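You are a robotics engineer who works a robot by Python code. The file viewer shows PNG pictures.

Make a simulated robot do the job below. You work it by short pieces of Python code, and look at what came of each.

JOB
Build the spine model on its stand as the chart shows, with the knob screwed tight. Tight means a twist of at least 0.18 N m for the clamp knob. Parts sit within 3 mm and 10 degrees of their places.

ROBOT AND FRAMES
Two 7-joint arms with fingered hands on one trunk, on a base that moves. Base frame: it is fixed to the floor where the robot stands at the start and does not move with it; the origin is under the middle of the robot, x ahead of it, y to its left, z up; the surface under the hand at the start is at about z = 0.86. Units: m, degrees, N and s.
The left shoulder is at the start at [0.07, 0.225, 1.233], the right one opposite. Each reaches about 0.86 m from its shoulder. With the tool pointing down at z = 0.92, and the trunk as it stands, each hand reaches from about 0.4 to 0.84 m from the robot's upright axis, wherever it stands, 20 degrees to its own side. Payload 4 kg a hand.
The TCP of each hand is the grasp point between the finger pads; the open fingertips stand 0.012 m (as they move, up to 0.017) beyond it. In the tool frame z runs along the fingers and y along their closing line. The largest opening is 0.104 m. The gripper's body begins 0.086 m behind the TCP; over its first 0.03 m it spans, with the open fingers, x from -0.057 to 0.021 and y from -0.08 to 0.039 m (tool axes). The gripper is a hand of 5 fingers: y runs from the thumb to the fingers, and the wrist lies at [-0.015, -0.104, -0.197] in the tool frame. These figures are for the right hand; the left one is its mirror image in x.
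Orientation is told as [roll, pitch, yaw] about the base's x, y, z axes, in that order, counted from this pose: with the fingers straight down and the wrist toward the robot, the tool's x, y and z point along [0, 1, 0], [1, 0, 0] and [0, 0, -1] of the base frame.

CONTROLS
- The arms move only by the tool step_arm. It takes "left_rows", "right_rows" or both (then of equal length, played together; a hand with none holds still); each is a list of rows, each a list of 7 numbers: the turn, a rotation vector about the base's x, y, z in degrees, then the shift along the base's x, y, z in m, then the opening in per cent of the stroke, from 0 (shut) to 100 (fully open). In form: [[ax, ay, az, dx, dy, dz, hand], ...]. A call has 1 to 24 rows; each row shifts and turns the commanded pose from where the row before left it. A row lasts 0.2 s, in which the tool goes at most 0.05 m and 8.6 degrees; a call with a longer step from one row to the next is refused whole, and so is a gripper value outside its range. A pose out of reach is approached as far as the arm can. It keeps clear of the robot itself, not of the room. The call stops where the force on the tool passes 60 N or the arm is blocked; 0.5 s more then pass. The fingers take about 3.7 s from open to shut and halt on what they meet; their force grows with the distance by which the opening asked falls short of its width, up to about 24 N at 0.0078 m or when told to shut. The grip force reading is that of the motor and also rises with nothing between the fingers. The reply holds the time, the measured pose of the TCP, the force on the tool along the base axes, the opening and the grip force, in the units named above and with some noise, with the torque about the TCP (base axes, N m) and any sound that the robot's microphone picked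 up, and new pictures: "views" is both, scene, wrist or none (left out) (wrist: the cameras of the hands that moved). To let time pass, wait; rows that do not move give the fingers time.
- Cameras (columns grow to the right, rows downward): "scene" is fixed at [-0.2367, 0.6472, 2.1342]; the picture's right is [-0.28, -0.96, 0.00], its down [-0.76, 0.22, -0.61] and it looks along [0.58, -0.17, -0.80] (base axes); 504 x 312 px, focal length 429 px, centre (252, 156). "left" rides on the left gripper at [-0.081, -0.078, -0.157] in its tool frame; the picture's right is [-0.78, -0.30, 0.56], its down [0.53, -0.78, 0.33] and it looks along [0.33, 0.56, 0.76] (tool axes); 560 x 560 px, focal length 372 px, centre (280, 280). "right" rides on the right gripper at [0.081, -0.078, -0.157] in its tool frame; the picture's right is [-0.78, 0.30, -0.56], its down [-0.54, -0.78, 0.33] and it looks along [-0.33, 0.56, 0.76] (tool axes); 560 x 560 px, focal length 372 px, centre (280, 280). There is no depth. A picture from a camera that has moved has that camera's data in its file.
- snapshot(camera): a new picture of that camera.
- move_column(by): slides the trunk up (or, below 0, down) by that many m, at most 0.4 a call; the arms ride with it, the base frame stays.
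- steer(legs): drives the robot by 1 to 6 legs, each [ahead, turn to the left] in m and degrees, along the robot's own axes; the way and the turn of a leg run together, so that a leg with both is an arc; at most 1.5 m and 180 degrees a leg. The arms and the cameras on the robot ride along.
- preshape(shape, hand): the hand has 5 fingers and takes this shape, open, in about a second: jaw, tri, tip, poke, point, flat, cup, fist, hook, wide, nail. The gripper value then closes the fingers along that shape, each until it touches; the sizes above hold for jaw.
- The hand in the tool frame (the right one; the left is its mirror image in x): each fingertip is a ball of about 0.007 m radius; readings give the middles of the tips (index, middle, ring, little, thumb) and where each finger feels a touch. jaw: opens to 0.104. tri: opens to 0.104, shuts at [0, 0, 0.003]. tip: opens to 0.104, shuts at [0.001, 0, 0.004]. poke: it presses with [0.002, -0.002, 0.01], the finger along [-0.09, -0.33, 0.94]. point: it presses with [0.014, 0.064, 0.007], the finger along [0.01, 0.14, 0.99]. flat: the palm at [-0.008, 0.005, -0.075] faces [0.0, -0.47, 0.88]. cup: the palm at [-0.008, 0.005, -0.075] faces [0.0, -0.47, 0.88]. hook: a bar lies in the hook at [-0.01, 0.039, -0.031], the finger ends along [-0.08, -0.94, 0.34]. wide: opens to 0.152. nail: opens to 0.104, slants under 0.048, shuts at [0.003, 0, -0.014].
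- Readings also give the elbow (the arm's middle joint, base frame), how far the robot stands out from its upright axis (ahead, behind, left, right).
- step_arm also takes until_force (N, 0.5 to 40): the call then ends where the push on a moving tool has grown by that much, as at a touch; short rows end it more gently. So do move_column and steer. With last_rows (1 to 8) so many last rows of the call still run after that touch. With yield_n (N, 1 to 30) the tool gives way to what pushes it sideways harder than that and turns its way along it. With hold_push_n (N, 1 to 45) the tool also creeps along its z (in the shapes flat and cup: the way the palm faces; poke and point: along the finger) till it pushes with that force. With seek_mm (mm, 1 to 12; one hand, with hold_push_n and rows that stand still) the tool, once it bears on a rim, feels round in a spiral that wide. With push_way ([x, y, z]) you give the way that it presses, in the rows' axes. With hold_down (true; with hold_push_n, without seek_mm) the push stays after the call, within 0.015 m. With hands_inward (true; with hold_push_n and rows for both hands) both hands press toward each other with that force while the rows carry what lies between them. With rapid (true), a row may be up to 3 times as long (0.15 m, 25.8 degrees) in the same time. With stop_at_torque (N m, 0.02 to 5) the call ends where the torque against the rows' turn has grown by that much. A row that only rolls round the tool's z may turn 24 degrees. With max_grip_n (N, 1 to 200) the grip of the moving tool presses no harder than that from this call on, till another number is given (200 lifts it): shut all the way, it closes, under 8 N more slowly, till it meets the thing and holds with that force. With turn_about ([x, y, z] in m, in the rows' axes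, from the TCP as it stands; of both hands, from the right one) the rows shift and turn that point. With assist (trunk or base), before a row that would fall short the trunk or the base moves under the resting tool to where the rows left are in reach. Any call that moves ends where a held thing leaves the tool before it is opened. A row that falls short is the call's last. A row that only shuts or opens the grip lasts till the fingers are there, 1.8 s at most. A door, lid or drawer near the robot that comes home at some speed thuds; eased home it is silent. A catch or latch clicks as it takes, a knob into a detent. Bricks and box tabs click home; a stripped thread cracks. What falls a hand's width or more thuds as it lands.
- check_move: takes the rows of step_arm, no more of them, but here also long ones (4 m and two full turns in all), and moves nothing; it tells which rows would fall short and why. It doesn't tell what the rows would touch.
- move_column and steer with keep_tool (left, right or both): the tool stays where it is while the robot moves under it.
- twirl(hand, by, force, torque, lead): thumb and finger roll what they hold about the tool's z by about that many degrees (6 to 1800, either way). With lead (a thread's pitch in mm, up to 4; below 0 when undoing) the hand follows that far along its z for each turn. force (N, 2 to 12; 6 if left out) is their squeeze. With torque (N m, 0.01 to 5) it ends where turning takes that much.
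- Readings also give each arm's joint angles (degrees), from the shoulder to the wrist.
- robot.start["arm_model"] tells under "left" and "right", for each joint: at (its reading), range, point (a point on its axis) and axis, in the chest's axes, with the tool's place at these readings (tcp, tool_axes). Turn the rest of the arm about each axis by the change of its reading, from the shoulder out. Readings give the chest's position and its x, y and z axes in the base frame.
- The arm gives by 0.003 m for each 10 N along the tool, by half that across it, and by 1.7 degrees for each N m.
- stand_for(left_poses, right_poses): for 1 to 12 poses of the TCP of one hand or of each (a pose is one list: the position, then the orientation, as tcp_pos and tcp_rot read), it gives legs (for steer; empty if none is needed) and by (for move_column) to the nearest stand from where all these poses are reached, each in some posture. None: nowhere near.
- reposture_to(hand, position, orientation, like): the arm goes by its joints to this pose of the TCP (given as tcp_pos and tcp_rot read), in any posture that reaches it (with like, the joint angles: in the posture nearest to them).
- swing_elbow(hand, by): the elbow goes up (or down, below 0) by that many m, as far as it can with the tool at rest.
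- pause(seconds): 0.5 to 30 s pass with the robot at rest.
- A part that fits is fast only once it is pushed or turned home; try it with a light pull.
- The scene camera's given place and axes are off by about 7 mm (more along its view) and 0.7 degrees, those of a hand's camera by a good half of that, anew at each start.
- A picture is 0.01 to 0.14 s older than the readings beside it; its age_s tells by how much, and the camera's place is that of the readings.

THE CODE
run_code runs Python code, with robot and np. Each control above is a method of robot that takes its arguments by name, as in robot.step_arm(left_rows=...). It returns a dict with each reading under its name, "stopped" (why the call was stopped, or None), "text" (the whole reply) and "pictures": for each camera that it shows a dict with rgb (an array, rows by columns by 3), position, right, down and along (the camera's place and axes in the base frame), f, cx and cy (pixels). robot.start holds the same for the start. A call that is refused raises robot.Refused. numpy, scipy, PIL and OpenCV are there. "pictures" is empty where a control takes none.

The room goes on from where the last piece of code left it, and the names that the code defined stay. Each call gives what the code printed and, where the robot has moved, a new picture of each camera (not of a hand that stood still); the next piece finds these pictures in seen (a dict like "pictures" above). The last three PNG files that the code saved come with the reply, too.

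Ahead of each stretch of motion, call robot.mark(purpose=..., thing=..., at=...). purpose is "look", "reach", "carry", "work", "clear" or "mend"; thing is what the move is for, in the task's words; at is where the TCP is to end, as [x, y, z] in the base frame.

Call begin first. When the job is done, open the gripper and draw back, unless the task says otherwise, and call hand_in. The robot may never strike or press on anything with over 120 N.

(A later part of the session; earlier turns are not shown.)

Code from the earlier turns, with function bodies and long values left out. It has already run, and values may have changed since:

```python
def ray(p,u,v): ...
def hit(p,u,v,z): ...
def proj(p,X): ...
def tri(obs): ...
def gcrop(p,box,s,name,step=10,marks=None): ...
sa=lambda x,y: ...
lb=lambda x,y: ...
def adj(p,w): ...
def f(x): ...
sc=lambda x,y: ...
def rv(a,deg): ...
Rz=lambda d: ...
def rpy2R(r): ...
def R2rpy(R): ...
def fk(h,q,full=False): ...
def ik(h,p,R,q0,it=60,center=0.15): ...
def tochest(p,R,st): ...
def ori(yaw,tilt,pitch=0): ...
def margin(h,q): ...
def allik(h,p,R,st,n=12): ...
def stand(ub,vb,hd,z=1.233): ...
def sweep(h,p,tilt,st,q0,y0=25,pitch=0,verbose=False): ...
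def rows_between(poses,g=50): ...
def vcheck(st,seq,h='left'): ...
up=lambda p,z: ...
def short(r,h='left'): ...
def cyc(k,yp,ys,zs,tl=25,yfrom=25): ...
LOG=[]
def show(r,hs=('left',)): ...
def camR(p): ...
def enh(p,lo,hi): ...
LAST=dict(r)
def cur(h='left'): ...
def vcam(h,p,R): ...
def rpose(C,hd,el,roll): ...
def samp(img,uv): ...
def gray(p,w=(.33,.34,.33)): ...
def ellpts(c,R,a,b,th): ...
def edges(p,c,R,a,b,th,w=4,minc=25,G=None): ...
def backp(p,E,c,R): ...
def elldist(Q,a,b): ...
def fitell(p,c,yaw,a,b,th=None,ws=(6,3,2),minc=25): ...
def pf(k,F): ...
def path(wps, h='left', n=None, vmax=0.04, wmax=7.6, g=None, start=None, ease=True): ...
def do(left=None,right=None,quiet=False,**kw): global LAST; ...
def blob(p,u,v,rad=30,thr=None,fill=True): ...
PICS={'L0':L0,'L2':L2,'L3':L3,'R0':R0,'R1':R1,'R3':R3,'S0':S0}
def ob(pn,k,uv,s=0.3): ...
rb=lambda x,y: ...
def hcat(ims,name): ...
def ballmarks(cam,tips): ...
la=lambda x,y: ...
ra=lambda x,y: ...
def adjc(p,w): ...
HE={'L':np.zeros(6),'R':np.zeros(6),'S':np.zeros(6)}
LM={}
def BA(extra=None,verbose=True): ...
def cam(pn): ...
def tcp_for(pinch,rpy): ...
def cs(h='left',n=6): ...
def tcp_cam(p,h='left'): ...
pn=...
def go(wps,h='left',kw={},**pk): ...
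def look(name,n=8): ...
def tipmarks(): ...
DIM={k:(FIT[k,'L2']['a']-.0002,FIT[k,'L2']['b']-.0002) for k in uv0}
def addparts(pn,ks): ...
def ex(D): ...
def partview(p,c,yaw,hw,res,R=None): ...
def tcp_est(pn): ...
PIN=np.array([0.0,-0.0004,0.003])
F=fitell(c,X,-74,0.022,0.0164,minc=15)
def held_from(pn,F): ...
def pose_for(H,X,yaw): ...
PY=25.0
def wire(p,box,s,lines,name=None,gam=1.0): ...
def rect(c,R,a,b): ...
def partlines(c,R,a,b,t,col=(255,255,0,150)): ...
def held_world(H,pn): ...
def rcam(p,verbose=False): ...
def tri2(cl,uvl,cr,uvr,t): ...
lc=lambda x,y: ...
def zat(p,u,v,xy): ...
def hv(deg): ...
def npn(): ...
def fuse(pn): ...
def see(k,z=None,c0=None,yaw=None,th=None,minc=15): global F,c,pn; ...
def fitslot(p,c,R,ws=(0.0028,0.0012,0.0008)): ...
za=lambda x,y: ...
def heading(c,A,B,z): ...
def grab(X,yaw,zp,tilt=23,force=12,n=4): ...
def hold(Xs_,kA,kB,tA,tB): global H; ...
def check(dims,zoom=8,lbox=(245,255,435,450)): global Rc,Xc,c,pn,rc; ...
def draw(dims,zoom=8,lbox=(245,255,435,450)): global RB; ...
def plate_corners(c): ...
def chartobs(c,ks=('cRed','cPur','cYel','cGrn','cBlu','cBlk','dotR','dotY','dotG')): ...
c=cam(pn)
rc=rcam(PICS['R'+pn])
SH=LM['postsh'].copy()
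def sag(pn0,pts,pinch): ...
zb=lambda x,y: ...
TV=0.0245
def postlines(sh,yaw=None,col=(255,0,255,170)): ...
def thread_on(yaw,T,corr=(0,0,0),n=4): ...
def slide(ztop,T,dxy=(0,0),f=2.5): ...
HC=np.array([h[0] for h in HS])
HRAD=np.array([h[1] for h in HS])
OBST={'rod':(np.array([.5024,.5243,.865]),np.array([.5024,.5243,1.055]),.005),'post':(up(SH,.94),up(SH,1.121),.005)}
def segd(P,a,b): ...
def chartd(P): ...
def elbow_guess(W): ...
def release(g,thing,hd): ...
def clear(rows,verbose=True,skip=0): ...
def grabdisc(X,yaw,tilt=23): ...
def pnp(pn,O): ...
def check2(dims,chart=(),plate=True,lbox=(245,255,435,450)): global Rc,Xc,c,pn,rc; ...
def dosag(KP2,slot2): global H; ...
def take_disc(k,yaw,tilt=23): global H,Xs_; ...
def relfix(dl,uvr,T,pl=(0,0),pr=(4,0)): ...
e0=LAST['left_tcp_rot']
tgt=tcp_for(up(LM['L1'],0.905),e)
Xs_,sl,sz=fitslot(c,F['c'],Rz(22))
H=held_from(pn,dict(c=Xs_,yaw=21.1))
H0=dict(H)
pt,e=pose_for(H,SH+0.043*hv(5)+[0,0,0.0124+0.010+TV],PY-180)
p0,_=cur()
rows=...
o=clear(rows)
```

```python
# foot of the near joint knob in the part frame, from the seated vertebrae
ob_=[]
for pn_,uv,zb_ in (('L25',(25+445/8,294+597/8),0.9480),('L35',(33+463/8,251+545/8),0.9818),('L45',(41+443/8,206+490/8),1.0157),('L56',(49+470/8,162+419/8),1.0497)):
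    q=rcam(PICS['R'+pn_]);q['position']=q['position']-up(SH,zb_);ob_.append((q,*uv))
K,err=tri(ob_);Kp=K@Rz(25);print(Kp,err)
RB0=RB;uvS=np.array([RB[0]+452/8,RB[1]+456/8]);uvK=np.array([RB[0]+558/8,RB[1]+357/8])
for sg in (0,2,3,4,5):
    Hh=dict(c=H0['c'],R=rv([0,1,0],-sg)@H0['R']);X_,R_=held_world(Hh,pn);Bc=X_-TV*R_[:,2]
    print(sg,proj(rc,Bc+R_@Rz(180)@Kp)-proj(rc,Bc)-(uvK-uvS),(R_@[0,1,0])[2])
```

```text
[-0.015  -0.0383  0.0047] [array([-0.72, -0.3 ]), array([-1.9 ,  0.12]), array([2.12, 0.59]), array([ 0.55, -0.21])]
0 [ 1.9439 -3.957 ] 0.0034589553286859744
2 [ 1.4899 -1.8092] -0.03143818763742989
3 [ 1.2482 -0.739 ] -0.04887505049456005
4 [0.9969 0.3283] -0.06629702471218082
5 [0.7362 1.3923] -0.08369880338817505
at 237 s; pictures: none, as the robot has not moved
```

```python
H=dict(c=H0['c'],R=rv([0,1,0],-3.0)@H0['R']);Xc,Rc=held_world(H,pn)
corr=relfix((2,9),(452,456),TV,(-1,-4))
p_,R_=tcp_est(pn);H['c']=H['c']+R_.T@corr*0.5
pt,e=pose_for(H,SH+[0,0,0.0124+0.004+TV]-0.5*corr,PY-180);print((pt-p_)*1000,e)
rows=path([(pt,e)],start=(p_,R2rpy(R_)),n=6)
s=short(robot.check_move(left_rows=rows+[[0,0,0,0,0,-0.01,0]]*5));print(s);assert s=='ok'
do(rows);check((*DIM['L1'],TV))
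```

```text
corr [ 1.1991 -0.0607 -0.9546] [array([-0.05,  0.76]), array([-0.45, -0.27])] [array([0.08, 0.52]), array([-0.44, -0.36])]
[-44.32    -7.247   -6.1337] [  -7.3846   -0.0887 -154.1058]
ok
t=238.3 stopped=None
 left p=[0.5911, 0.3528, 1.1414] r=[-7.5, -0.3, -154.0] F=[-0.1, -0.1, 0.3] T=[-0.01, 0.02, 0.04] w=0.0372 gf=6.8 q=[109.7, 14.8, -106.1, 64.9, 146.6, -104.4, -99.6] {'left_touch': [[-0.0008, 0.021, 0.004], None, None, None, [-0.0006, -0.0219, 0.0035]], "left joints allow a turn about the tool's z of": [60.0, -200.0]}
L65 camTCP [0.5913 0.3548 1.1416] [  -7.39   -0.44 -154.02] d [0.2 2.  0.2]
rcam [-0.49  0.51 -0.23] 0.06
part-post [-0.2   0.48 40.24] yaw -154.91
rbox (np.int64(70), np.int64(53), np.int64(170), np.int64(153))
at 238 s; pictures: scene, left, a.png, b.png
```

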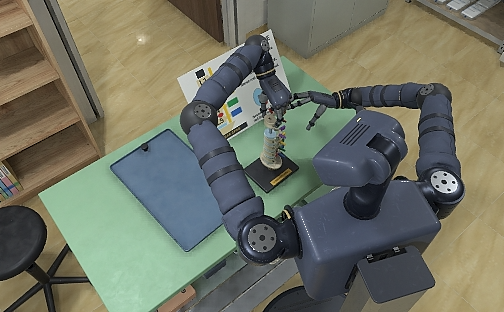

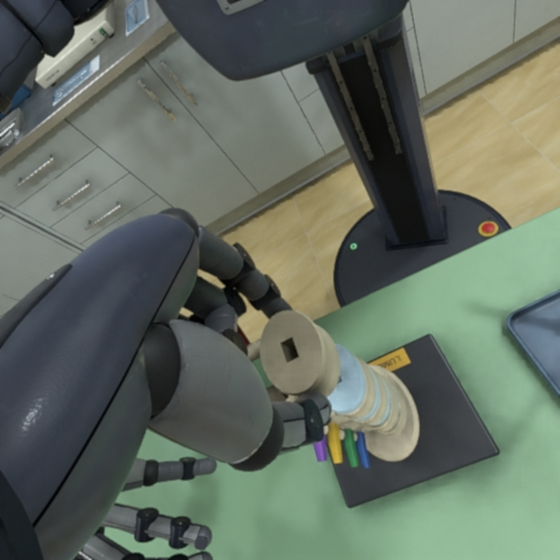

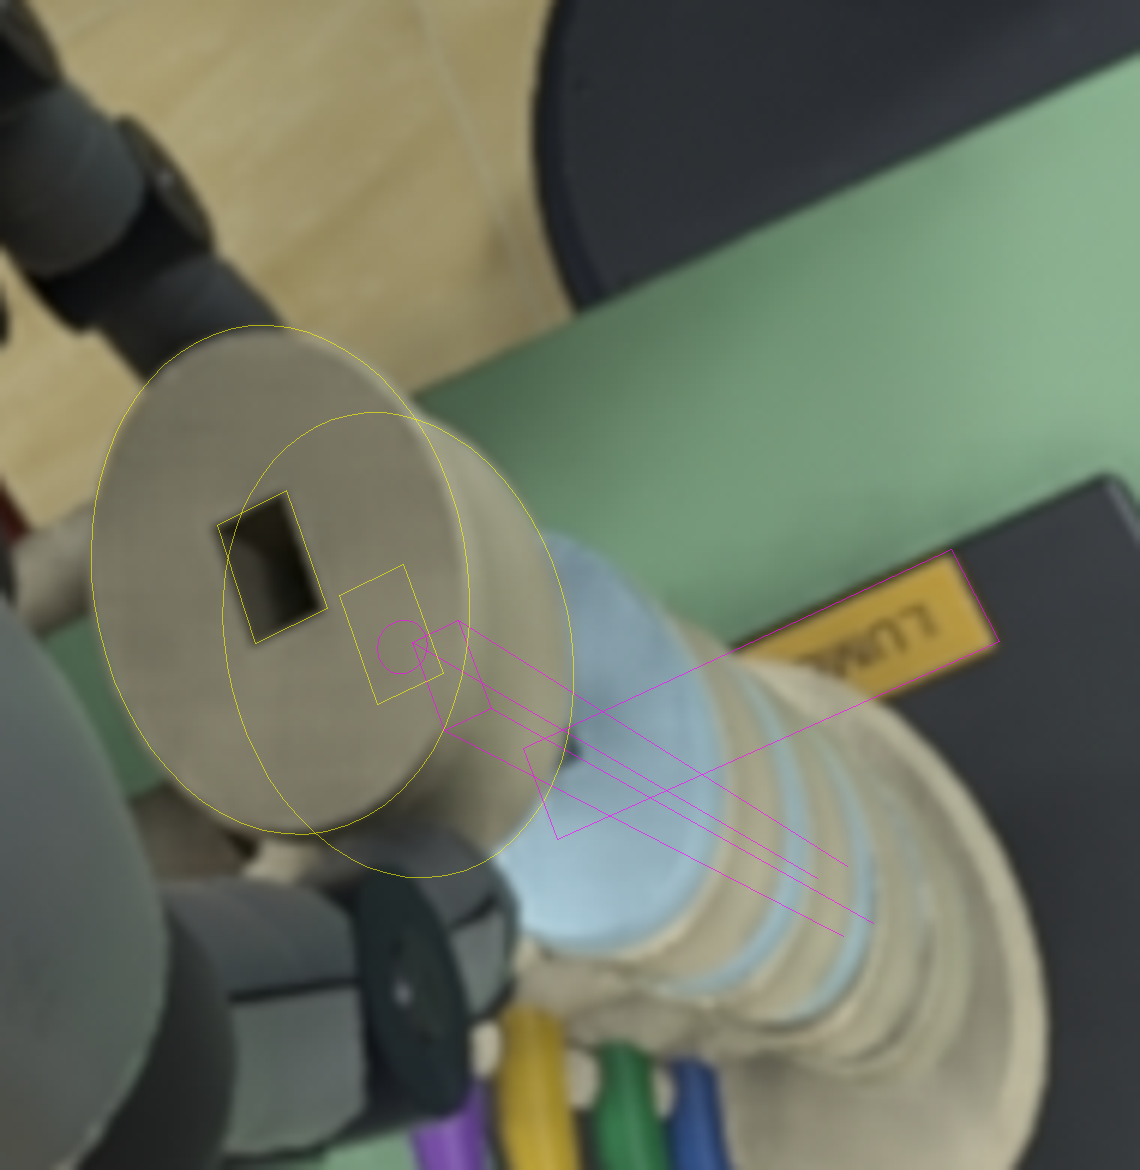

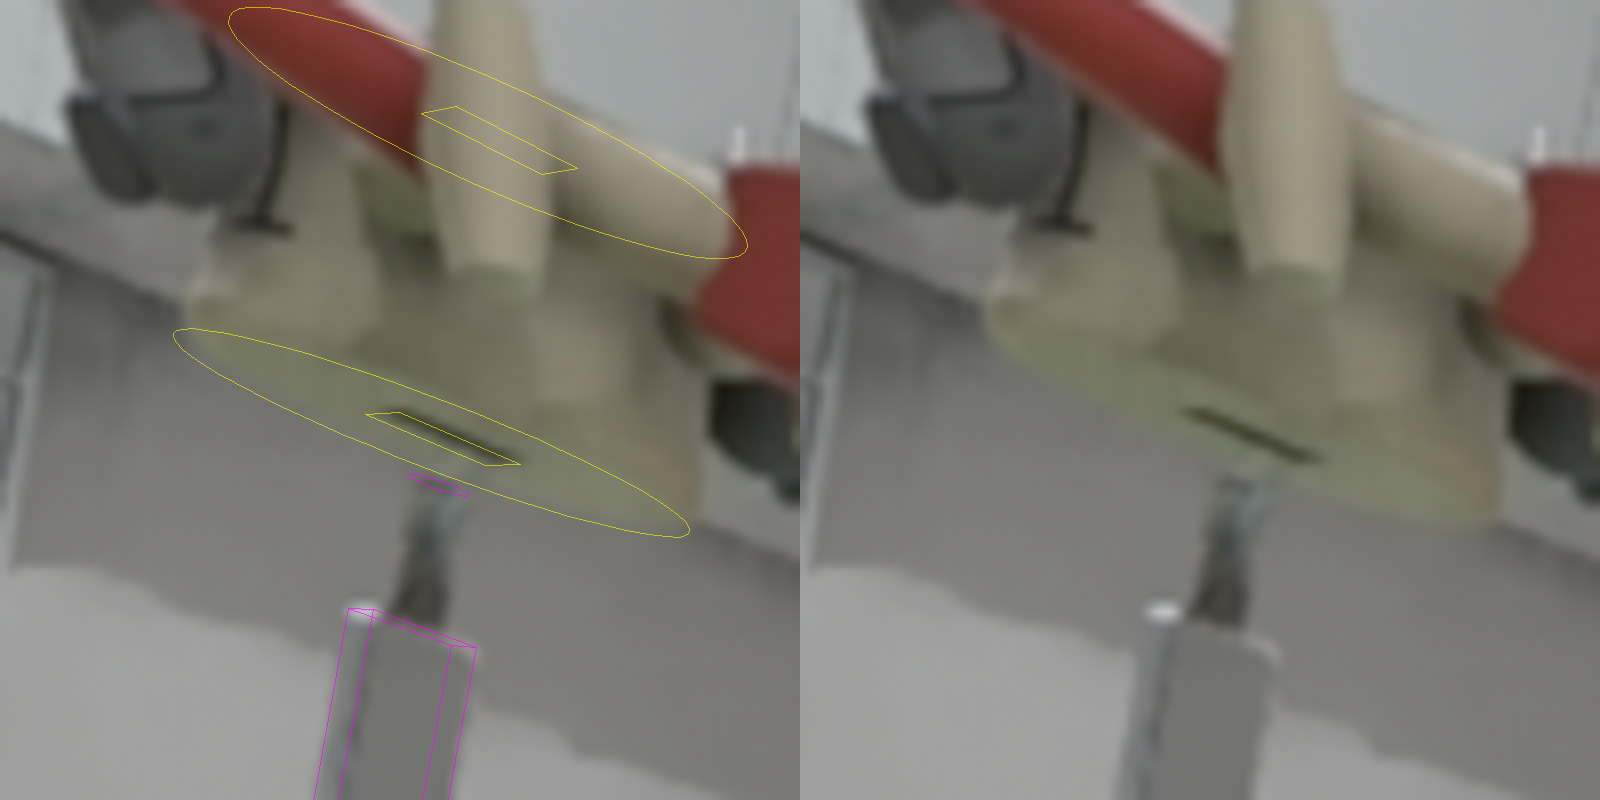

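```python
print(LAST['text'])
check((*DIM['L1'],TV))
```

```text
time_s: 238.3
left_tcp_pos: [0.5911, 0.3528, 1.1414]
left_tcp_rot: [-7.5, -0.3, -154.0]
left_force: [-0.1, -0.1, 0.3]
left_torque: [-0.01, 0.02, 0.04]
left_grip_width: 0.0372
left_gripper_force: 6.8
left_shape: tip
left_fingertips: [[0.0006, 0.0245, 0.0044], [0.0075, -0.0019, -0.0594], [0.0243, -0.0044, -0.066], [0.0369, -0.0049, -0.0712], [0.0001, -0.028, 0.0035]]
left_touch: [[-0.0008, 0.021, 0.004], -, -, -, [-0.0006, -0.0219, 0.0035]]
left_joint angles: [109.7, 14.8, -106.1, 64.9, 146.6, -104.4, -99.6]
left_elbow: [0.4812, 0.5813, 1.3384]
right_tcp_pos: [0.6817, 0.2198, 1.0144]
right_tcp_rot: [32.6, -47.4, 58.4]
right_force: [0.9, 1.5, 0.0]
right_torque: [-0.03, 0.0, -0.02]
right_grip_width: 0.1038
right_gripper_force: 0.0
right_shape: jaw
right_fingertips: [[0.0067, 0.0585, 0.003], [-0.0115, 0.0595, 0.0041], [-0.0283, 0.0588, 0.0003], [-0.0437, 0.0568, -0.0195], [0.0007, -0.0592, 0.0015]]
right_joint angles: [92.2, 32.1, -133.8, 67.6, -137.6, -64.4, -111.1]
right_elbow: [0.4529, -0.0987, 1.2273]
left joints allow a turn about the tool's z of: [60.0, -200.0]
trunk travel left (down, up): [-0.726, 0.214]
robot x, y, heading: [0.1009, 0.2956, -0.6]
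stands out: [0.666, 0.27, 0.368, 0.467]
chest position: [0.1025, 0.2944, 1.231]
chest axes: [[0.9999, -0.012, -0.0003], [0.012, 0.9999, 0.0], [0.0003, 0.0, 1.0]]
L66 camTCP [0.5913 0.3548 1.1416] [  -7.39   -0.44 -154.02] d [0.2 2.  0.2]
rcam [-0.49  0.51 -0.22] 0.07
part-post [-0.2   0.48 40.24] yaw -154.91
rbox (np.int64(70), np.int64(53), np.int64(170), np.int64(153))
at 238 s; pictures: a.png, b.png
```

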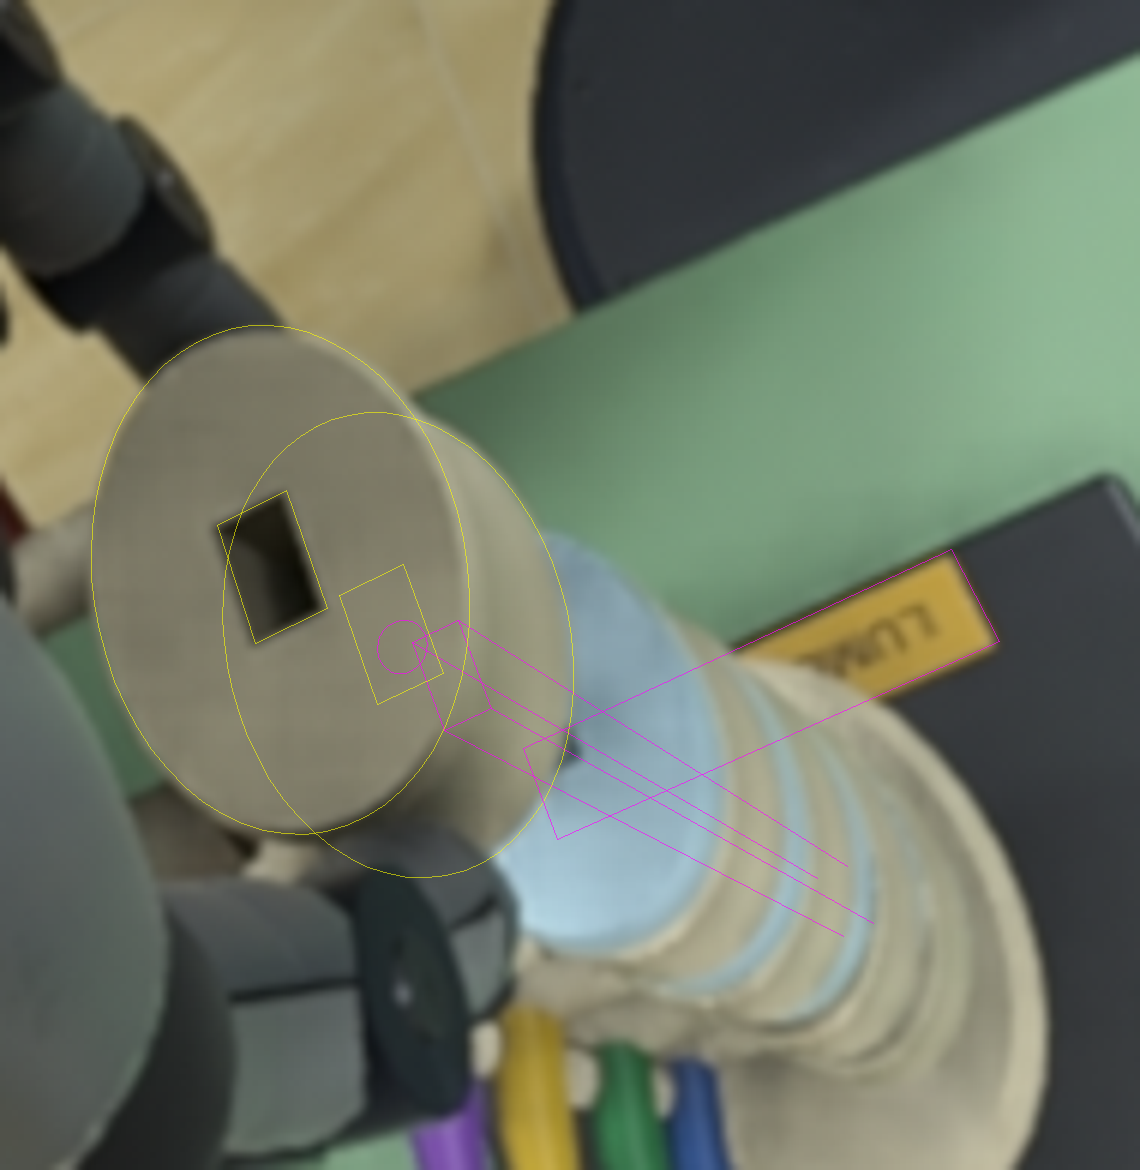

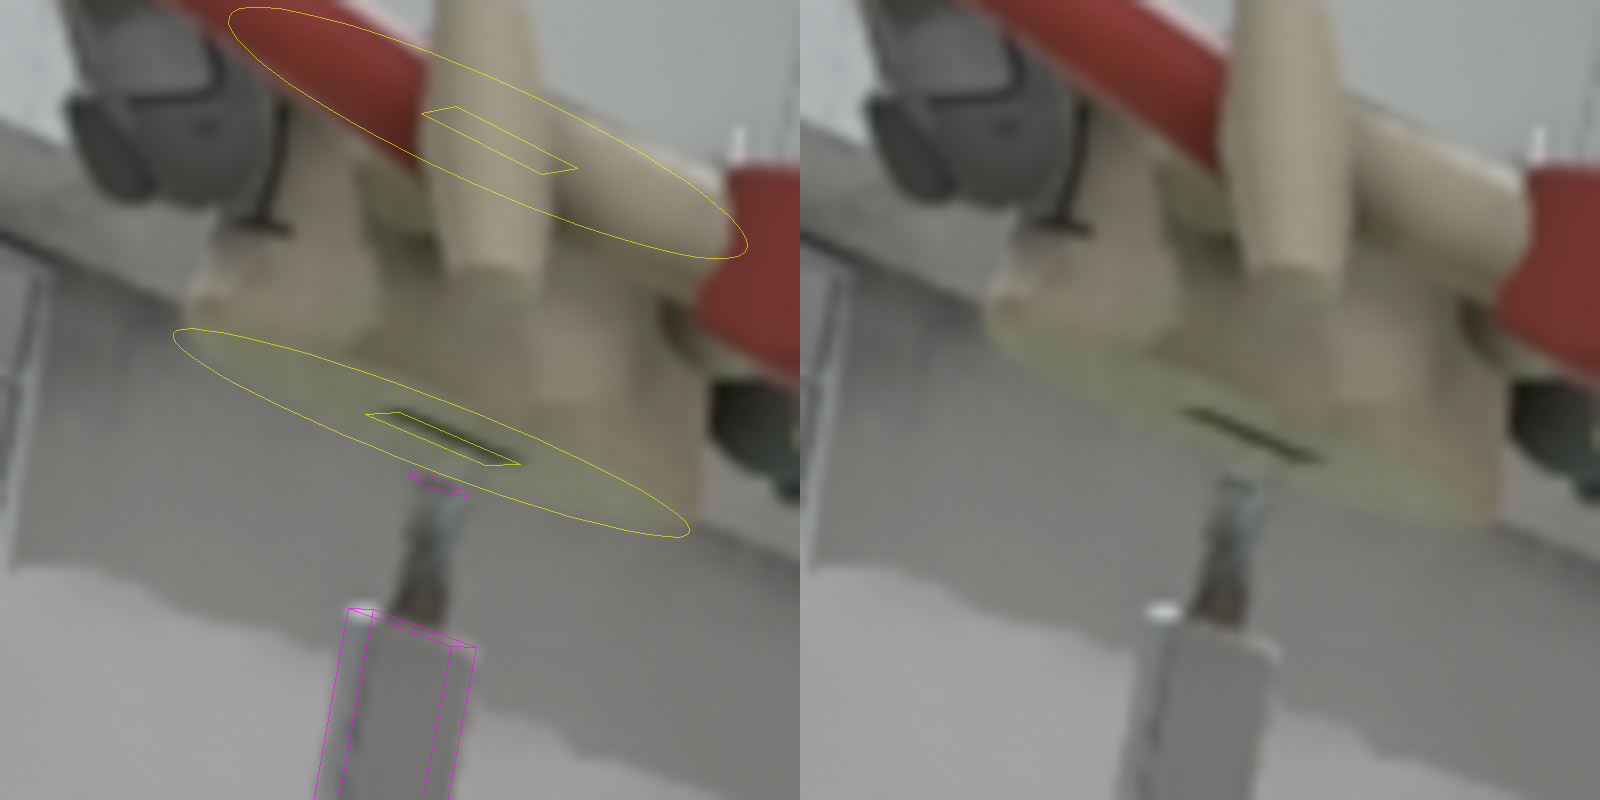

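```python
p0,_=cur()
robot.mark(purpose='carry',thing='vertebra L1',at=list(map(float,p0+[0,0,-0.041])))
r=do([[0,0,0,-0.0003,-0.0004,-0.002,0]]+[[0,0,0,0,0,-0.002,0]]*10+[[0,0,0,0,0,-0.004,0]]*4+[[0,0,0,0,0,-0.001,0]]*7,until_force=2.5)
check((*DIM['L1'],TV))
```

```text
t=243.1 stopped=stopped in row 22 (left hand): the force on the tool changed by as much as was asked; the commanded pose now lies on the row's line, as far along as the tool got
 left p=[0.5909, 0.3516, 1.0995] r=[-7.5, -0.3, -154.0] F=[0.5, -0.5, 1.2] T=[-0.01, -0.01, 0.0] w=0.0378 gf=9.5 q=[106.4, 15.2, -107.6, 67.1, 144.5, -100.3, -100.9] {'left_touch': [[-0.0018, 0.0217, 0.0035], None, None, None, [-0.0018, -0.0224, 0.0034]], "left joints allow a turn about the tool's z of": [70.0, -110.0], 'stopped in row 22 (left hand)': "the force on the tool changed by as much as was asked; the commanded pose now lies on the row's line, as far along as the tool got"}
L67 camTCP [0.5889 0.3525 1.1007] [  -7.45   -0.53 -154.1 ] d [-2.   0.9  1.2]
rcam [-0.54  0.53 -0.26] 0.08
part-post [-1.34 -1.22 -1.23] yaw -155.0
rbox (np.int64(57), np.int64(113), np.int64(157), np.int64(213))
at 243 s; pictures: scene, left, a.png, b.png
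```

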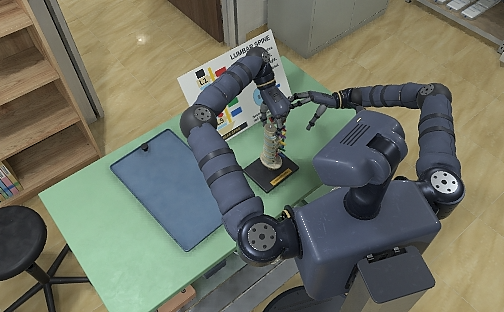

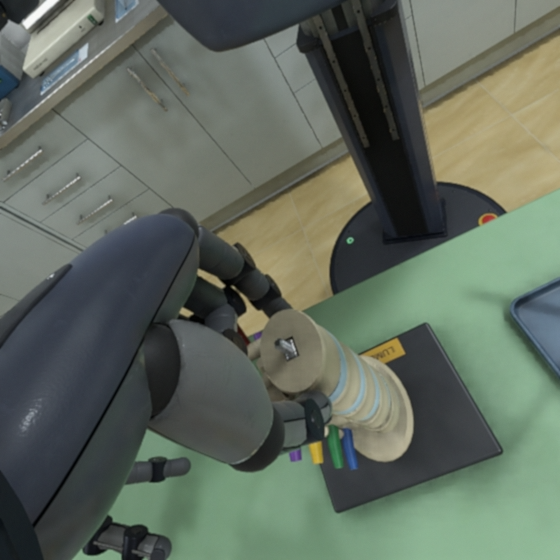

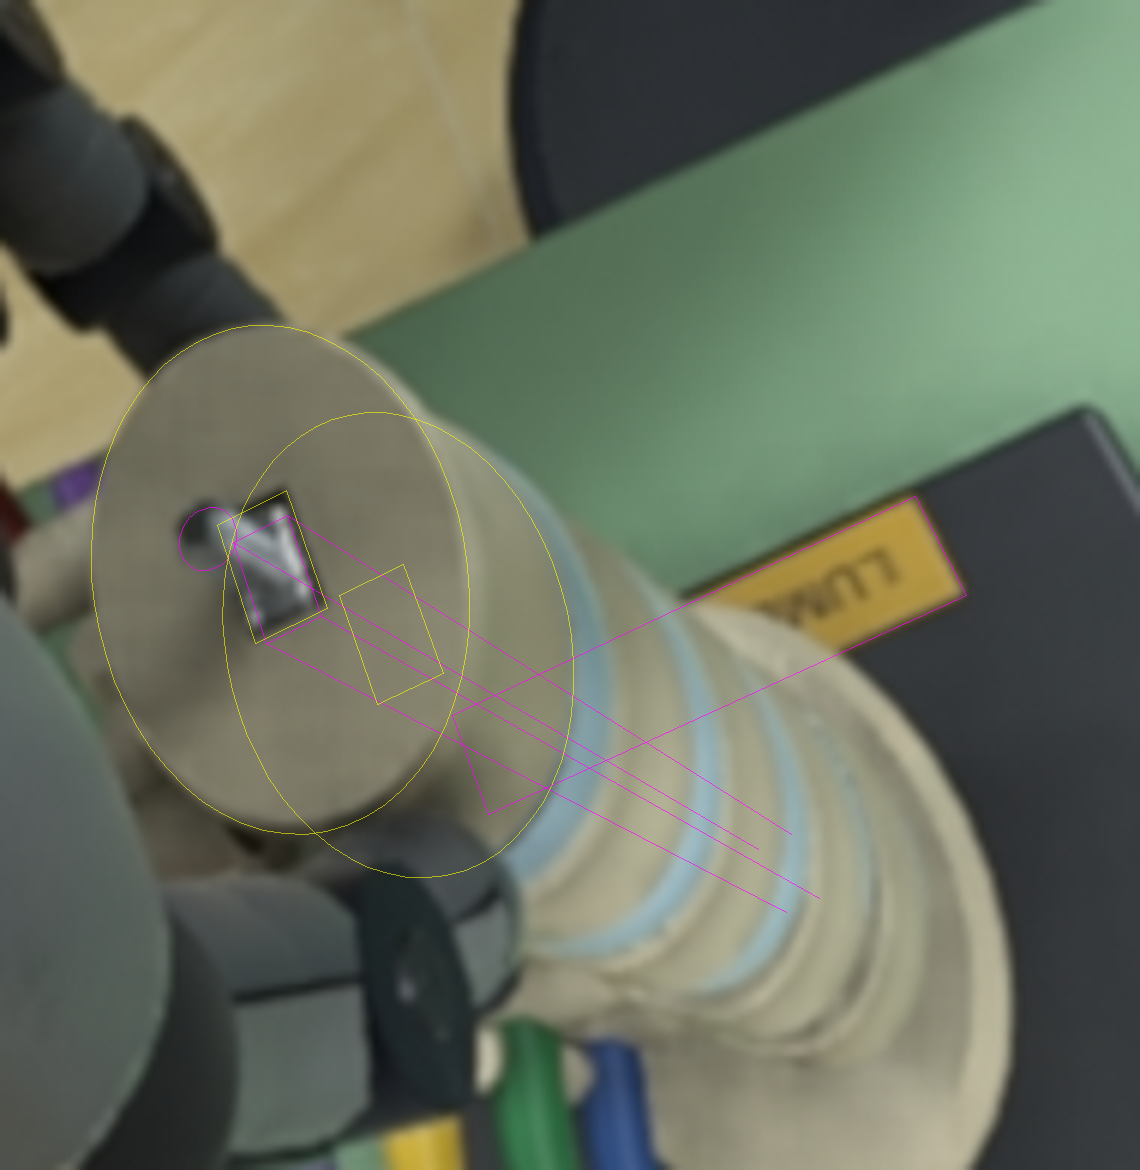

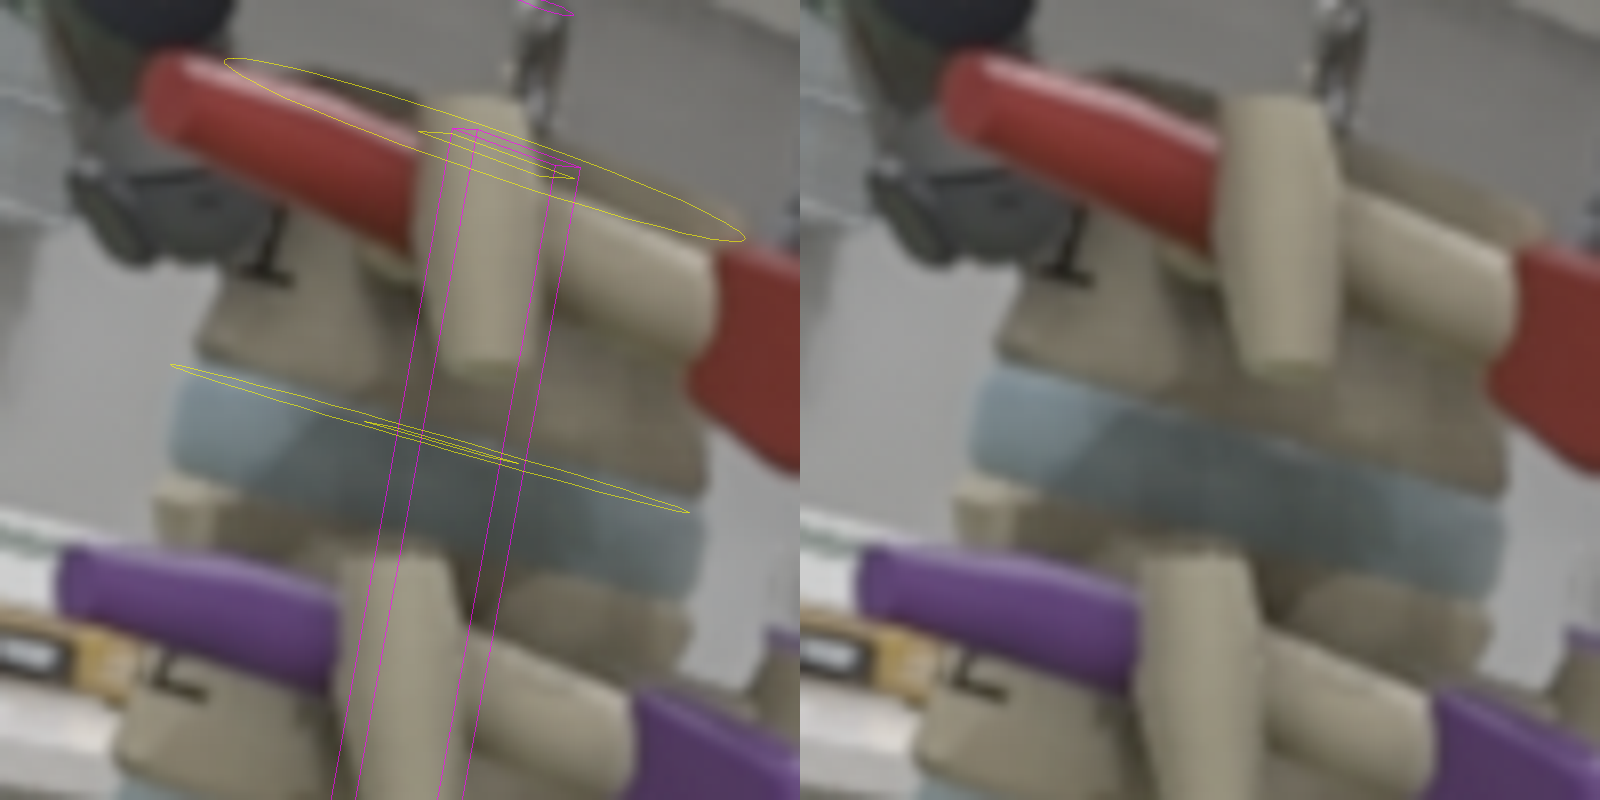

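```python
K0=np.array([0.823,0.765,0.889])
vis=[]
for k in PICS:
    if k.startswith('L') :
        try:
            c_=cam(k);uv=proj(c_,K0);d=np.linalg.norm(np.array(c_['position'])-K0)
            uv=np.array(uv).ravel()
            if 15<uv[0]<545 and 15<uv[1]<545 and np.dot(K0-c_['position'],c_['along'])>0: vis.append(k);print(k,uv.round(1),round(d,3),np.round(c_['position'],3))
        except Exception as e: print(k,e)
```

```text
L0 [154.7 240.6] 0.867 [0.224 0.322 1.332]
L2 [267.9 192.6] 0.68 [0.329 0.613 1.331]
L5 [139.4  79.3] 0.442 [0.459 0.589 1.069]
L6 [122.9  68.3] 0.436 [0.46  0.587 1.051]
L7 [122.7  68.7] 0.436 [0.459 0.586 1.051]
L21 [283.4 228.9] 0.255 [0.66  0.798 1.083]
L22 [269.  201.8] 0.235 [0.659 0.796 1.055]
L23 [ 99.5 270. ] 0.664 [0.538 0.346 1.319]
L24 [ 62.4 246.2] 0.652 [0.53  0.321 1.265]
L33 [105.5 263.4] 0.665 [0.539 0.346 1.32 ]
L34 [ 82.2 247.9] 0.667 [0.53  0.322 1.294]
L35 [ 23.5 192.5] 0.603 [0.529 0.321 1.172]
L36 [254.2 127. ] 0.315 [0.565 0.742 1.068]
L37 [251.3 108.5] 0.308 [0.562 0.742 1.051]
L43 [107.8 264.9] 0.663 [0.54  0.348 1.319]
L44 [ 64.6 236. ] 0.65 [0.528 0.324 1.265]
L45 [ 36.8 209.9] 0.618 [0.528 0.325 1.207]
L46 [98.4 68.3] 0.504 [0.403 0.549 1.066]
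L54 [108.5 264. ] 0.666 [0.542 0.343 1.32 ]
L55 [ 58.2 234.9] 0.651 [0.524 0.325 1.264]
L56 [ 47.3 224.3] 0.636 [0.524 0.326 1.238]
L57 [ 65.  433.8] 0.255 [0.678 0.651 1.066]
L58 [ 45.1 432.3] 0.242 [0.68  0.652 1.049]
L62 [154.8 377.2] 0.259 [0.78  0.59  1.074]
L63 [121.1 369.8] 0.242 [0.779 0.589 1.05 ]
at 243 s; pictures: none, as the robot has not moved
```

```python
ks=['L21','L22','L36','L57','L62','L63']
ims=[];KB={}
for k in ks:
    u,v=proj(cam(k),K0-[0,0,0.008]).astype(int);b=(u-38,v-38,u+38,v+38);KB[k]=b
    a=np.clip((PICS[k]['rgb']/255.)**0.55*255,0,255)
    ims.append(gcrop(a,b,8,None,10))
hcat(ims[:3],'a.png');hcat(ims[3:],'b.png');print(KB)
```

```text
{'L21': (np.int64(247), np.int64(198), np.int64(323), np.int64(274)), 'L22': (np.int64(234), np.int64(172), np.int64(310), np.int64(248)), 'L36': (np.int64(218), np.int64(97), np.int64(294), np.int64(173)), 'L57': (np.int64(37), np.int64(397), np.int64(113), np.int64(473)), 'L62': (np.int64(125), np.int64(341), np.int64(201), np.int64(417)), 'L63': (np.int64(93), np.int64(334), np.int64(169), np.int64(410))}
at 243 s; pictures: a.png, b.png
```

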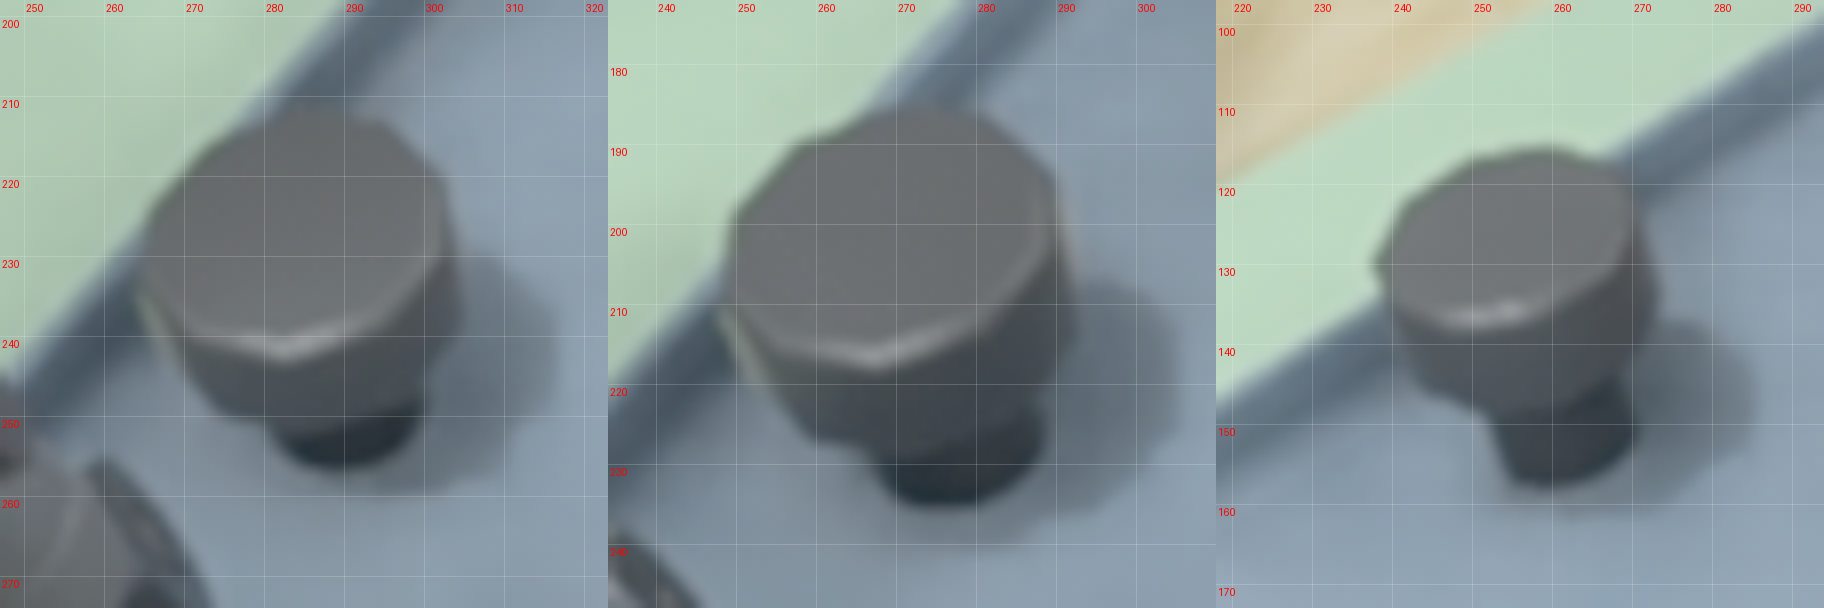

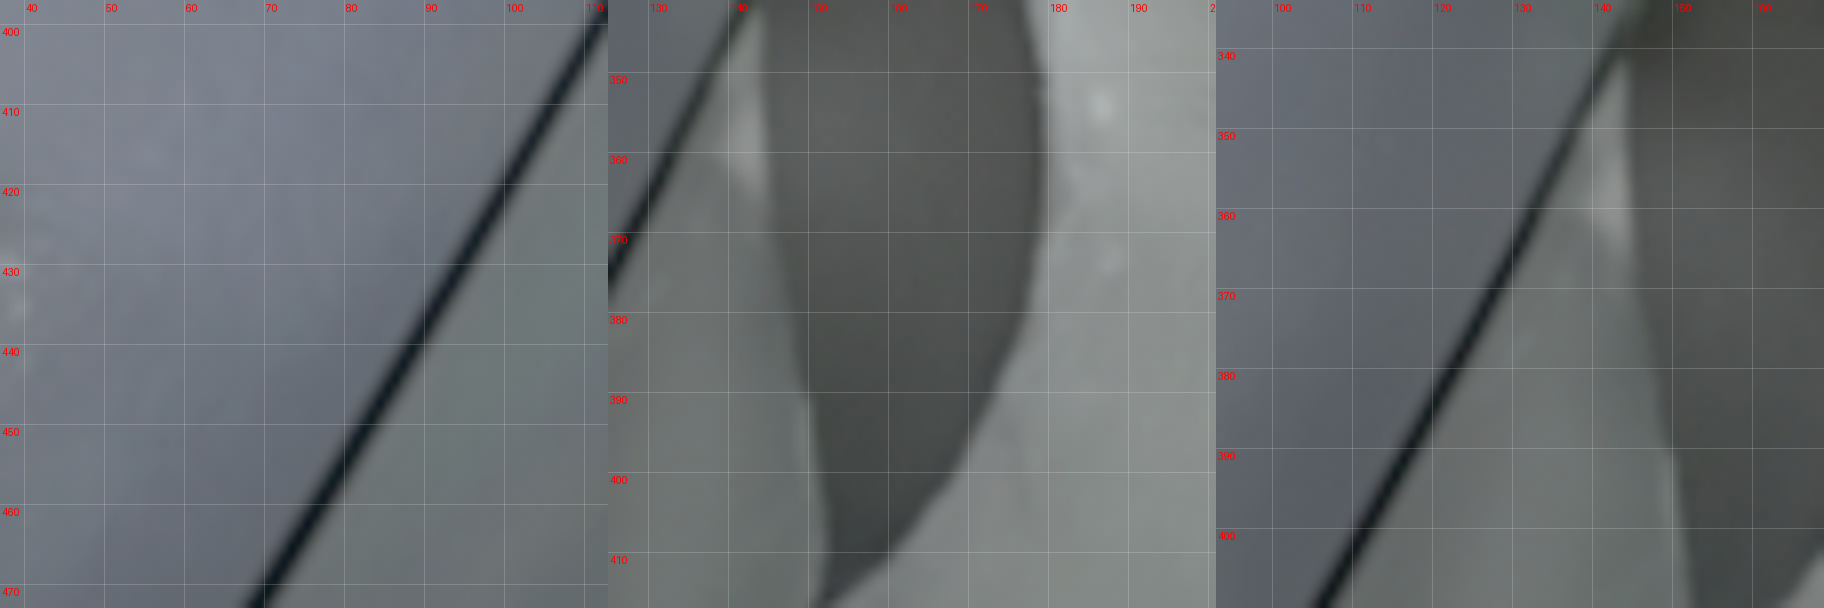

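```python
def knoblines(C,yaw,R=None,Rh=0.0133,hh=0.012,rb=0.0072,Hh=0.025):
    R=np.eye(3) if R is None else R
    a=np.radians(yaw+18+36*np.arange(11));t=np.linspace(0,2*np.pi,41);L=[]
    ring=lambda r,z,a:np.array(C)+np.c_[r*np.cos(a),r*np.sin(a),0*a+z]@R.T
    L.append((ring(Rh,0,a),(255,255,0,255)));L.append((ring(Rh,-hh,a),(255,160,0,200)));L.append((ring(rb,-Hh,t),(255,0,255,255)))
    return L
V22=np.array([(257,190.3),(250,198.3),(248,209),(254,216),(267,217.5),(281,212),(289,202),(289.5,194),(281,186.5),(270,185)])
for z in(0.885,0.889,0.893):
    P=np.array([hit(cam('L22'),*q,z) for q in V22]);m=P.mean(0);print(z,m,np.linalg.norm(P-m,axis=1).round(4),(np.degrees(np.arctan2(*(P-m)[:,1::-1].T))%36).round(1))
print(tri([(cam('L21'),283.3,226.3),(cam('L22'),268.7,201.1),(cam('L36'),254,126.3)]))
print(tri([(cam('L21'),283.3,226.3),(cam('L22'),268.7,201.1),(cam('L36'),254,126.3),(cam('R3'),228.5,307.5)]))
ims=[]
KC=np.array([hit(cam('L22'),*q,0.889) for q in V22]).mean(0)
P=np.array([hit(cam('L22'),*q,0.889) for q in V22])-KC;ky=np.degrees(np.angle(np.exp(10j*np.arctan2(P[:,1],P[:,0])).mean()))/10-18;print('flat normal heading',ky%36)
for k,uv in zip(ks[:3],[(283.3,226.3),(268.7,201.1),(254,126.3)]):
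    C=hit(cam(k),*uv,0.889);print(k,C)
    ims.append(wire(cam(k),KB[k],8,knoblines(C,ky),gam=0.55))
hcat(ims,'a.png')
```

```text
0.885 [0.8279 0.7642 0.885 ] [0.0135 0.0133 0.014  0.0142 0.0137 0.0135 0.0137 0.0139 0.0135 0.0138] [10.6  7.7 10.2  6.3  7.2 11.  13.1  5.3  9.6  7.3]
0.889 [0.8239 0.7649 0.889 ] [0.0131 0.013  0.0137 0.0139 0.0134 0.0132 0.0133 0.0136 0.0132 0.0135] [10.6  7.7 10.2  6.3  7.2 11.  13.1  5.3  9.6  7.3]
0.893 [0.82   0.7657 0.893 ] [0.0128 0.0127 0.0134 0.0136 0.013  0.0129 0.013  0.0133 0.0129 0.0132] [10.6  7.7 10.2  6.3  7.2 11.  13.1  5.3  9.6  7.3]
(array([0.8244, 0.7647, 0.8889]), [array([-0.3 ,  1.15]), array([-0.13, -0.73]), array([ 0.42, -0.38])])
(array([0.8234, 0.7648, 0.8893]), [array([0.12, 1.85]), array([ 0.29, -0.08]), array([0.32, 0.04]), array([ 0.54, -0.34])])
flat normal heading 26.83207941624993
L21 [0.8251 0.7641 0.889 ]
L22 [0.8237 0.7649 0.889 ]
L36 [0.8239 0.7651 0.889 ]
at 243 s; pictures: a.png
```

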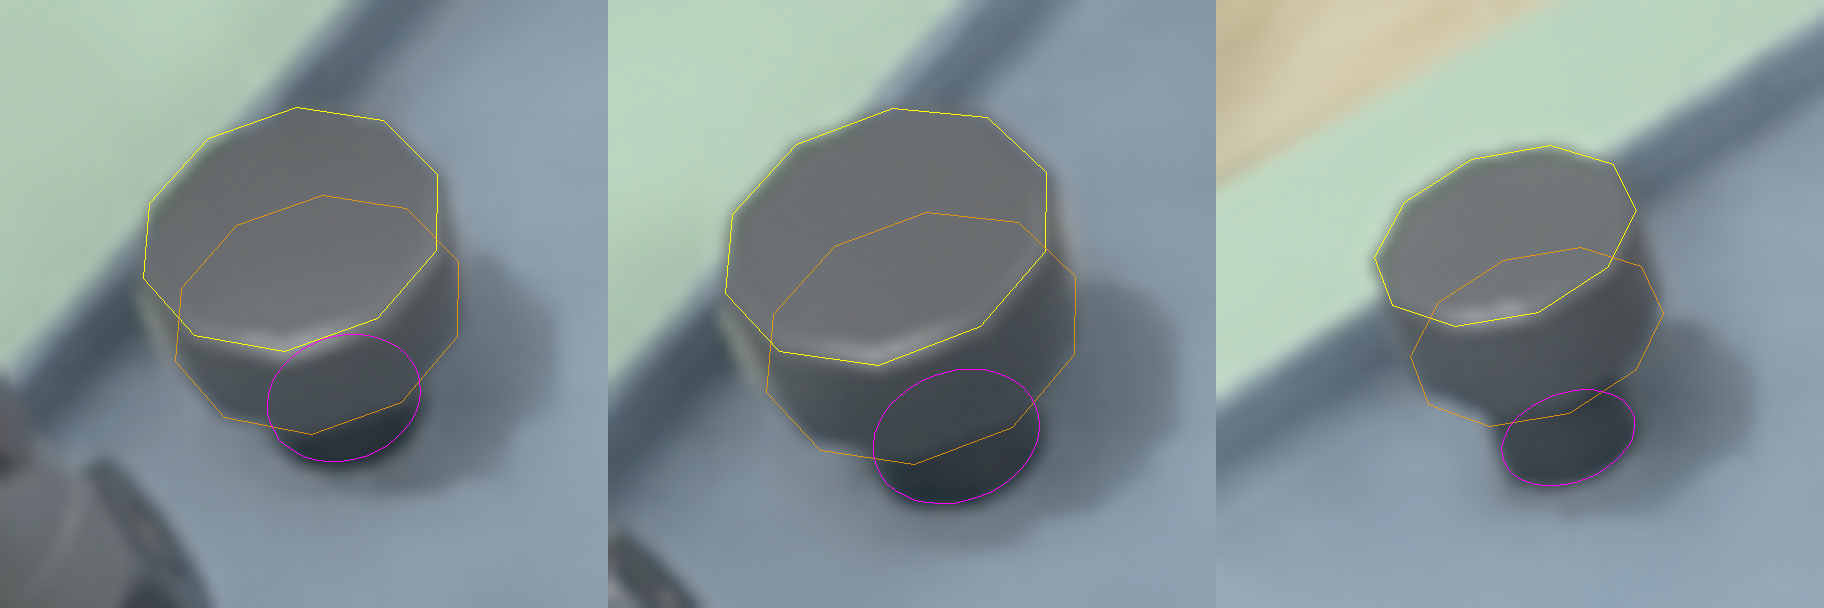

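```python
KC=np.array([0.824,0.7649,0.889]);KY=26.8
for k,pts in(('L22',[(277,172.5),(235,218.5),(283,172.5),(235,225)]),('L36',[(293,100),(219,146.5),(293,103),(219,150)])):
    P=np.array([hit(cam(k),*q,0.877) for q in pts])
    for a,b in((0,1),(2,3)):
        d=P[b]-P[a];d/=np.linalg.norm(d);n=np.array([d[1],-d[0],0]);print(k,np.degrees(np.arctan2(n[1],n[0])),(P[a]-KC)@n)
print(PIN,OBST)
print(HC.round(3),HRAD)
for r in LOG[-40:]:
    if r.get('left_shape')=='tip':print(r['left_grip_width'],r['left_fingertips'][0],r['left_fingertips'][4])
p0,R0=cur();e0=LAST['left_tcp_rot']
wps=[(p0+[0,0,0.03],[-7,0,-154]),((0.60,0.385,1.155),[-5,0,-143]),((0.625,0.45,1.15),[-3,0,-120]),((0.655,0.54,1.135),[-2,0,-80]),((0.73,0.66,1.04),[0,0,-20]),((0.815,0.757,0.945),[0,0,KY-3]),(tcp_for(up(KC,0.912),[0,0,KY]),[0,0,KY])]
rows=path(wps,g=42);print(len(rows));clear(rows,skip=2);print(short(robot.check_move(left_rows=path(wps,g=42,n=24,ease=False))))
```

```text
L22 26.74699093671178 0.020652562798972537
L22 26.438533756909884 0.016842681778414914
L36 26.2344329153706 0.018303227744688486
L36 26.557838808240938 0.014640466574124272
[ 0.     -0.0004  0.003 ] {'rod': (array([0.503, 0.528, 0.865]), array([0.5024, 0.5243, 1.055 ]), 0.006), 'post': (array([0.591 , 0.3553, 0.94  ]), array([0.591 , 0.3553, 1.121 ]), 0.005)}
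[[ 0.     0.038  0.003]
 [ 0.    -0.038  0.003]
 [ 0.     0.045 -0.02 ]
 [ 0.    -0.045 -0.02 ]
 [-0.003  0.045 -0.05 ]
 [-0.003 -0.04  -0.055]
 [-0.005  0.028 -0.08 ]
 [ 0.02   0.028 -0.08 ]
 [ 0.043  0.02  -0.08 ]
 [ 0.012  0.005 -0.038]
 [ 0.012  0.028 -0.038]
 [ 0.03   0.015 -0.043]
 [ 0.044  0.02  -0.05 ]
 [ 0.    -0.025 -0.095]
 [ 0.035 -0.02  -0.1  ]
 [ 0.005  0.    -0.095]
 [ 0.015 -0.045 -0.12 ]
 [ 0.015 -0.071 -0.153]
 [ 0.015 -0.104 -0.197]
 [-0.04  -0.075 -0.155]
 [-0.086 -0.086 -0.168]] [0.009 0.01  0.012 0.013 0.013 0.021 0.016 0.018 0.017 0.01  0.01  0.012 0.011 0.024 0.025 0.02  0.034 0.04  0.045 0.012 0.028]
0.027 [-0.0005, 0.0212, 0.0051] [-0.0014, -0.0227, 0.0026]
0.027 [-0.0005, 0.0212, 0.0051] [-0.0014, -0.0227, 0.0026]
0.027 [-0.0005, 0.0212, 0.0051] [-0.0014, -0.0227, 0.0026]
0.045 [0.0002, 0.03, 0.0037] [0.0007, -0.0307, 0.0034]
0.065 [-0.0001, 0.0392, 0.0037] [-0.0008, -0.039, 0.0034]
0.0403 [0.0005, 0.0274, 0.004] [-0.0002, -0.0299, 0.0029]
0.04 [0.0005, 0.0274, 0.004] [-0.0002, -0.0299, 0.0029]
0.0401 [0.0005, 0.0274, 0.004] [-0.0002, -0.0299, 0.0029]
0.0396 [0.0005, 0.0274, 0.004] [-0.0002, -0.0299, 0.0029]
0.0403 [-0.0009, 0.0274, 0.0037] [0.0006, -0.0303, 0.0024]
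0.0621 [-0.0001, 0.0371, 0.0043] [0.0, -0.0379, 0.0028]
0.0471 [-0.0001, 0.0312, 0.0047] [0.0002, -0.032, 0.0026]
0.0444 [-0.0005, 0.0289, 0.0042] [-0.0004, -0.0306, 0.0037]
0.0444 [-0.0005, 0.0289, 0.0042] [-0.0004, -0.0306, 0.0037]
0.0343 [0.0002, 0.0237, 0.0043] [-0.0001, -0.0243, 0.0031]
0.0328 [0.0002, 0.0237, 0.0043] [-0.0001, -0.0243, 0.0031]
0.0328 [0.0002, 0.0237, 0.0043] [-0.0001, -0.0243, 0.0031]
0.0312 [0.0002, 0.0237, 0.0043] [-0.0007, -0.0237, 0.003]
0.0316 [0.0002, 0.0237, 0.0043] [0.0, -0.0234, 0.003]
0.0474 [0.0001, 0.0308, 0.0041] [0.0001, -0.033, 0.0034]
0.059 [-0.0002, 0.0369, 0.0035] [-0.0007, -0.0385, 0.0026]
0.0398 [0.0001, 0.0265, 0.004] [0.0005, -0.0288, 0.0028]
0.0399 [0.0002, 0.0275, 0.0039] [0.0005, -0.0288, 0.0028]
0.0401 [0.0002, 0.0275, 0.0039] [0.0005, -0.0288, 0.0028]
0.0394 [0.0002, 0.0275, 0.0039] [0.0005, -0.0288, 0.0028]
0.0393 [0.0, 0.0255, 0.0044] [0.0005, -0.0288, 0.0028]
0.0617 [-0.0009, 0.0373, 0.0037] [0.0008, -0.0383, 0.0034]
0.0472 [-0.0001, 0.0297, 0.0048] [0.0006, -0.0319, 0.0035]
0.0474 [-0.0001, 0.0297, 0.0048] [0.0006, -0.0319, 0.0035]
0.0302 [0.0001, 0.0231, 0.004] [0.0005, -0.0232, 0.0032]
0.0338 [0.0001, 0.0231, 0.004] [0.0004, -0.0239, 0.0038]
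0.0345 [0.0001, 0.0231, 0.004] [-0.0008, -0.0234, 0.0032]
0.0343 [0.0001, 0.0231, 0.004] [-0.0008, -0.0234, 0.0032]
0.0331 [0.0001, 0.0231, 0.004] [-0.0011, -0.0233, 0.0035]
0.0474 [0.0, 0.031, 0.0035] [0.0, -0.0326, 0.0032]
0.0557 [-0.0006, 0.0364, 0.0039] [-0.0001, -0.0361, 0.0029]
0.0362 [0.0004, 0.0261, 0.0041] [0.0003, -0.0274, 0.0026]
0.0371 [0.0006, 0.0245, 0.0044] [0.0001, -0.028, 0.0035]
0.0372 [0.0006, 0.0245, 0.0044] [0.0001, -0.028, 0.0035]
0.0378 [0.0006, 0.0245, 0.0044] [0.0001, -0.028, 0.0035]
27
27 {'rod': (0.152, 8, 1), 'post': (0.023, 2, 0), 'chart': (0.065, 26, 20), 'right': (0.148, 2, 1)} long
ok
at 243 s; pictures: scene
```

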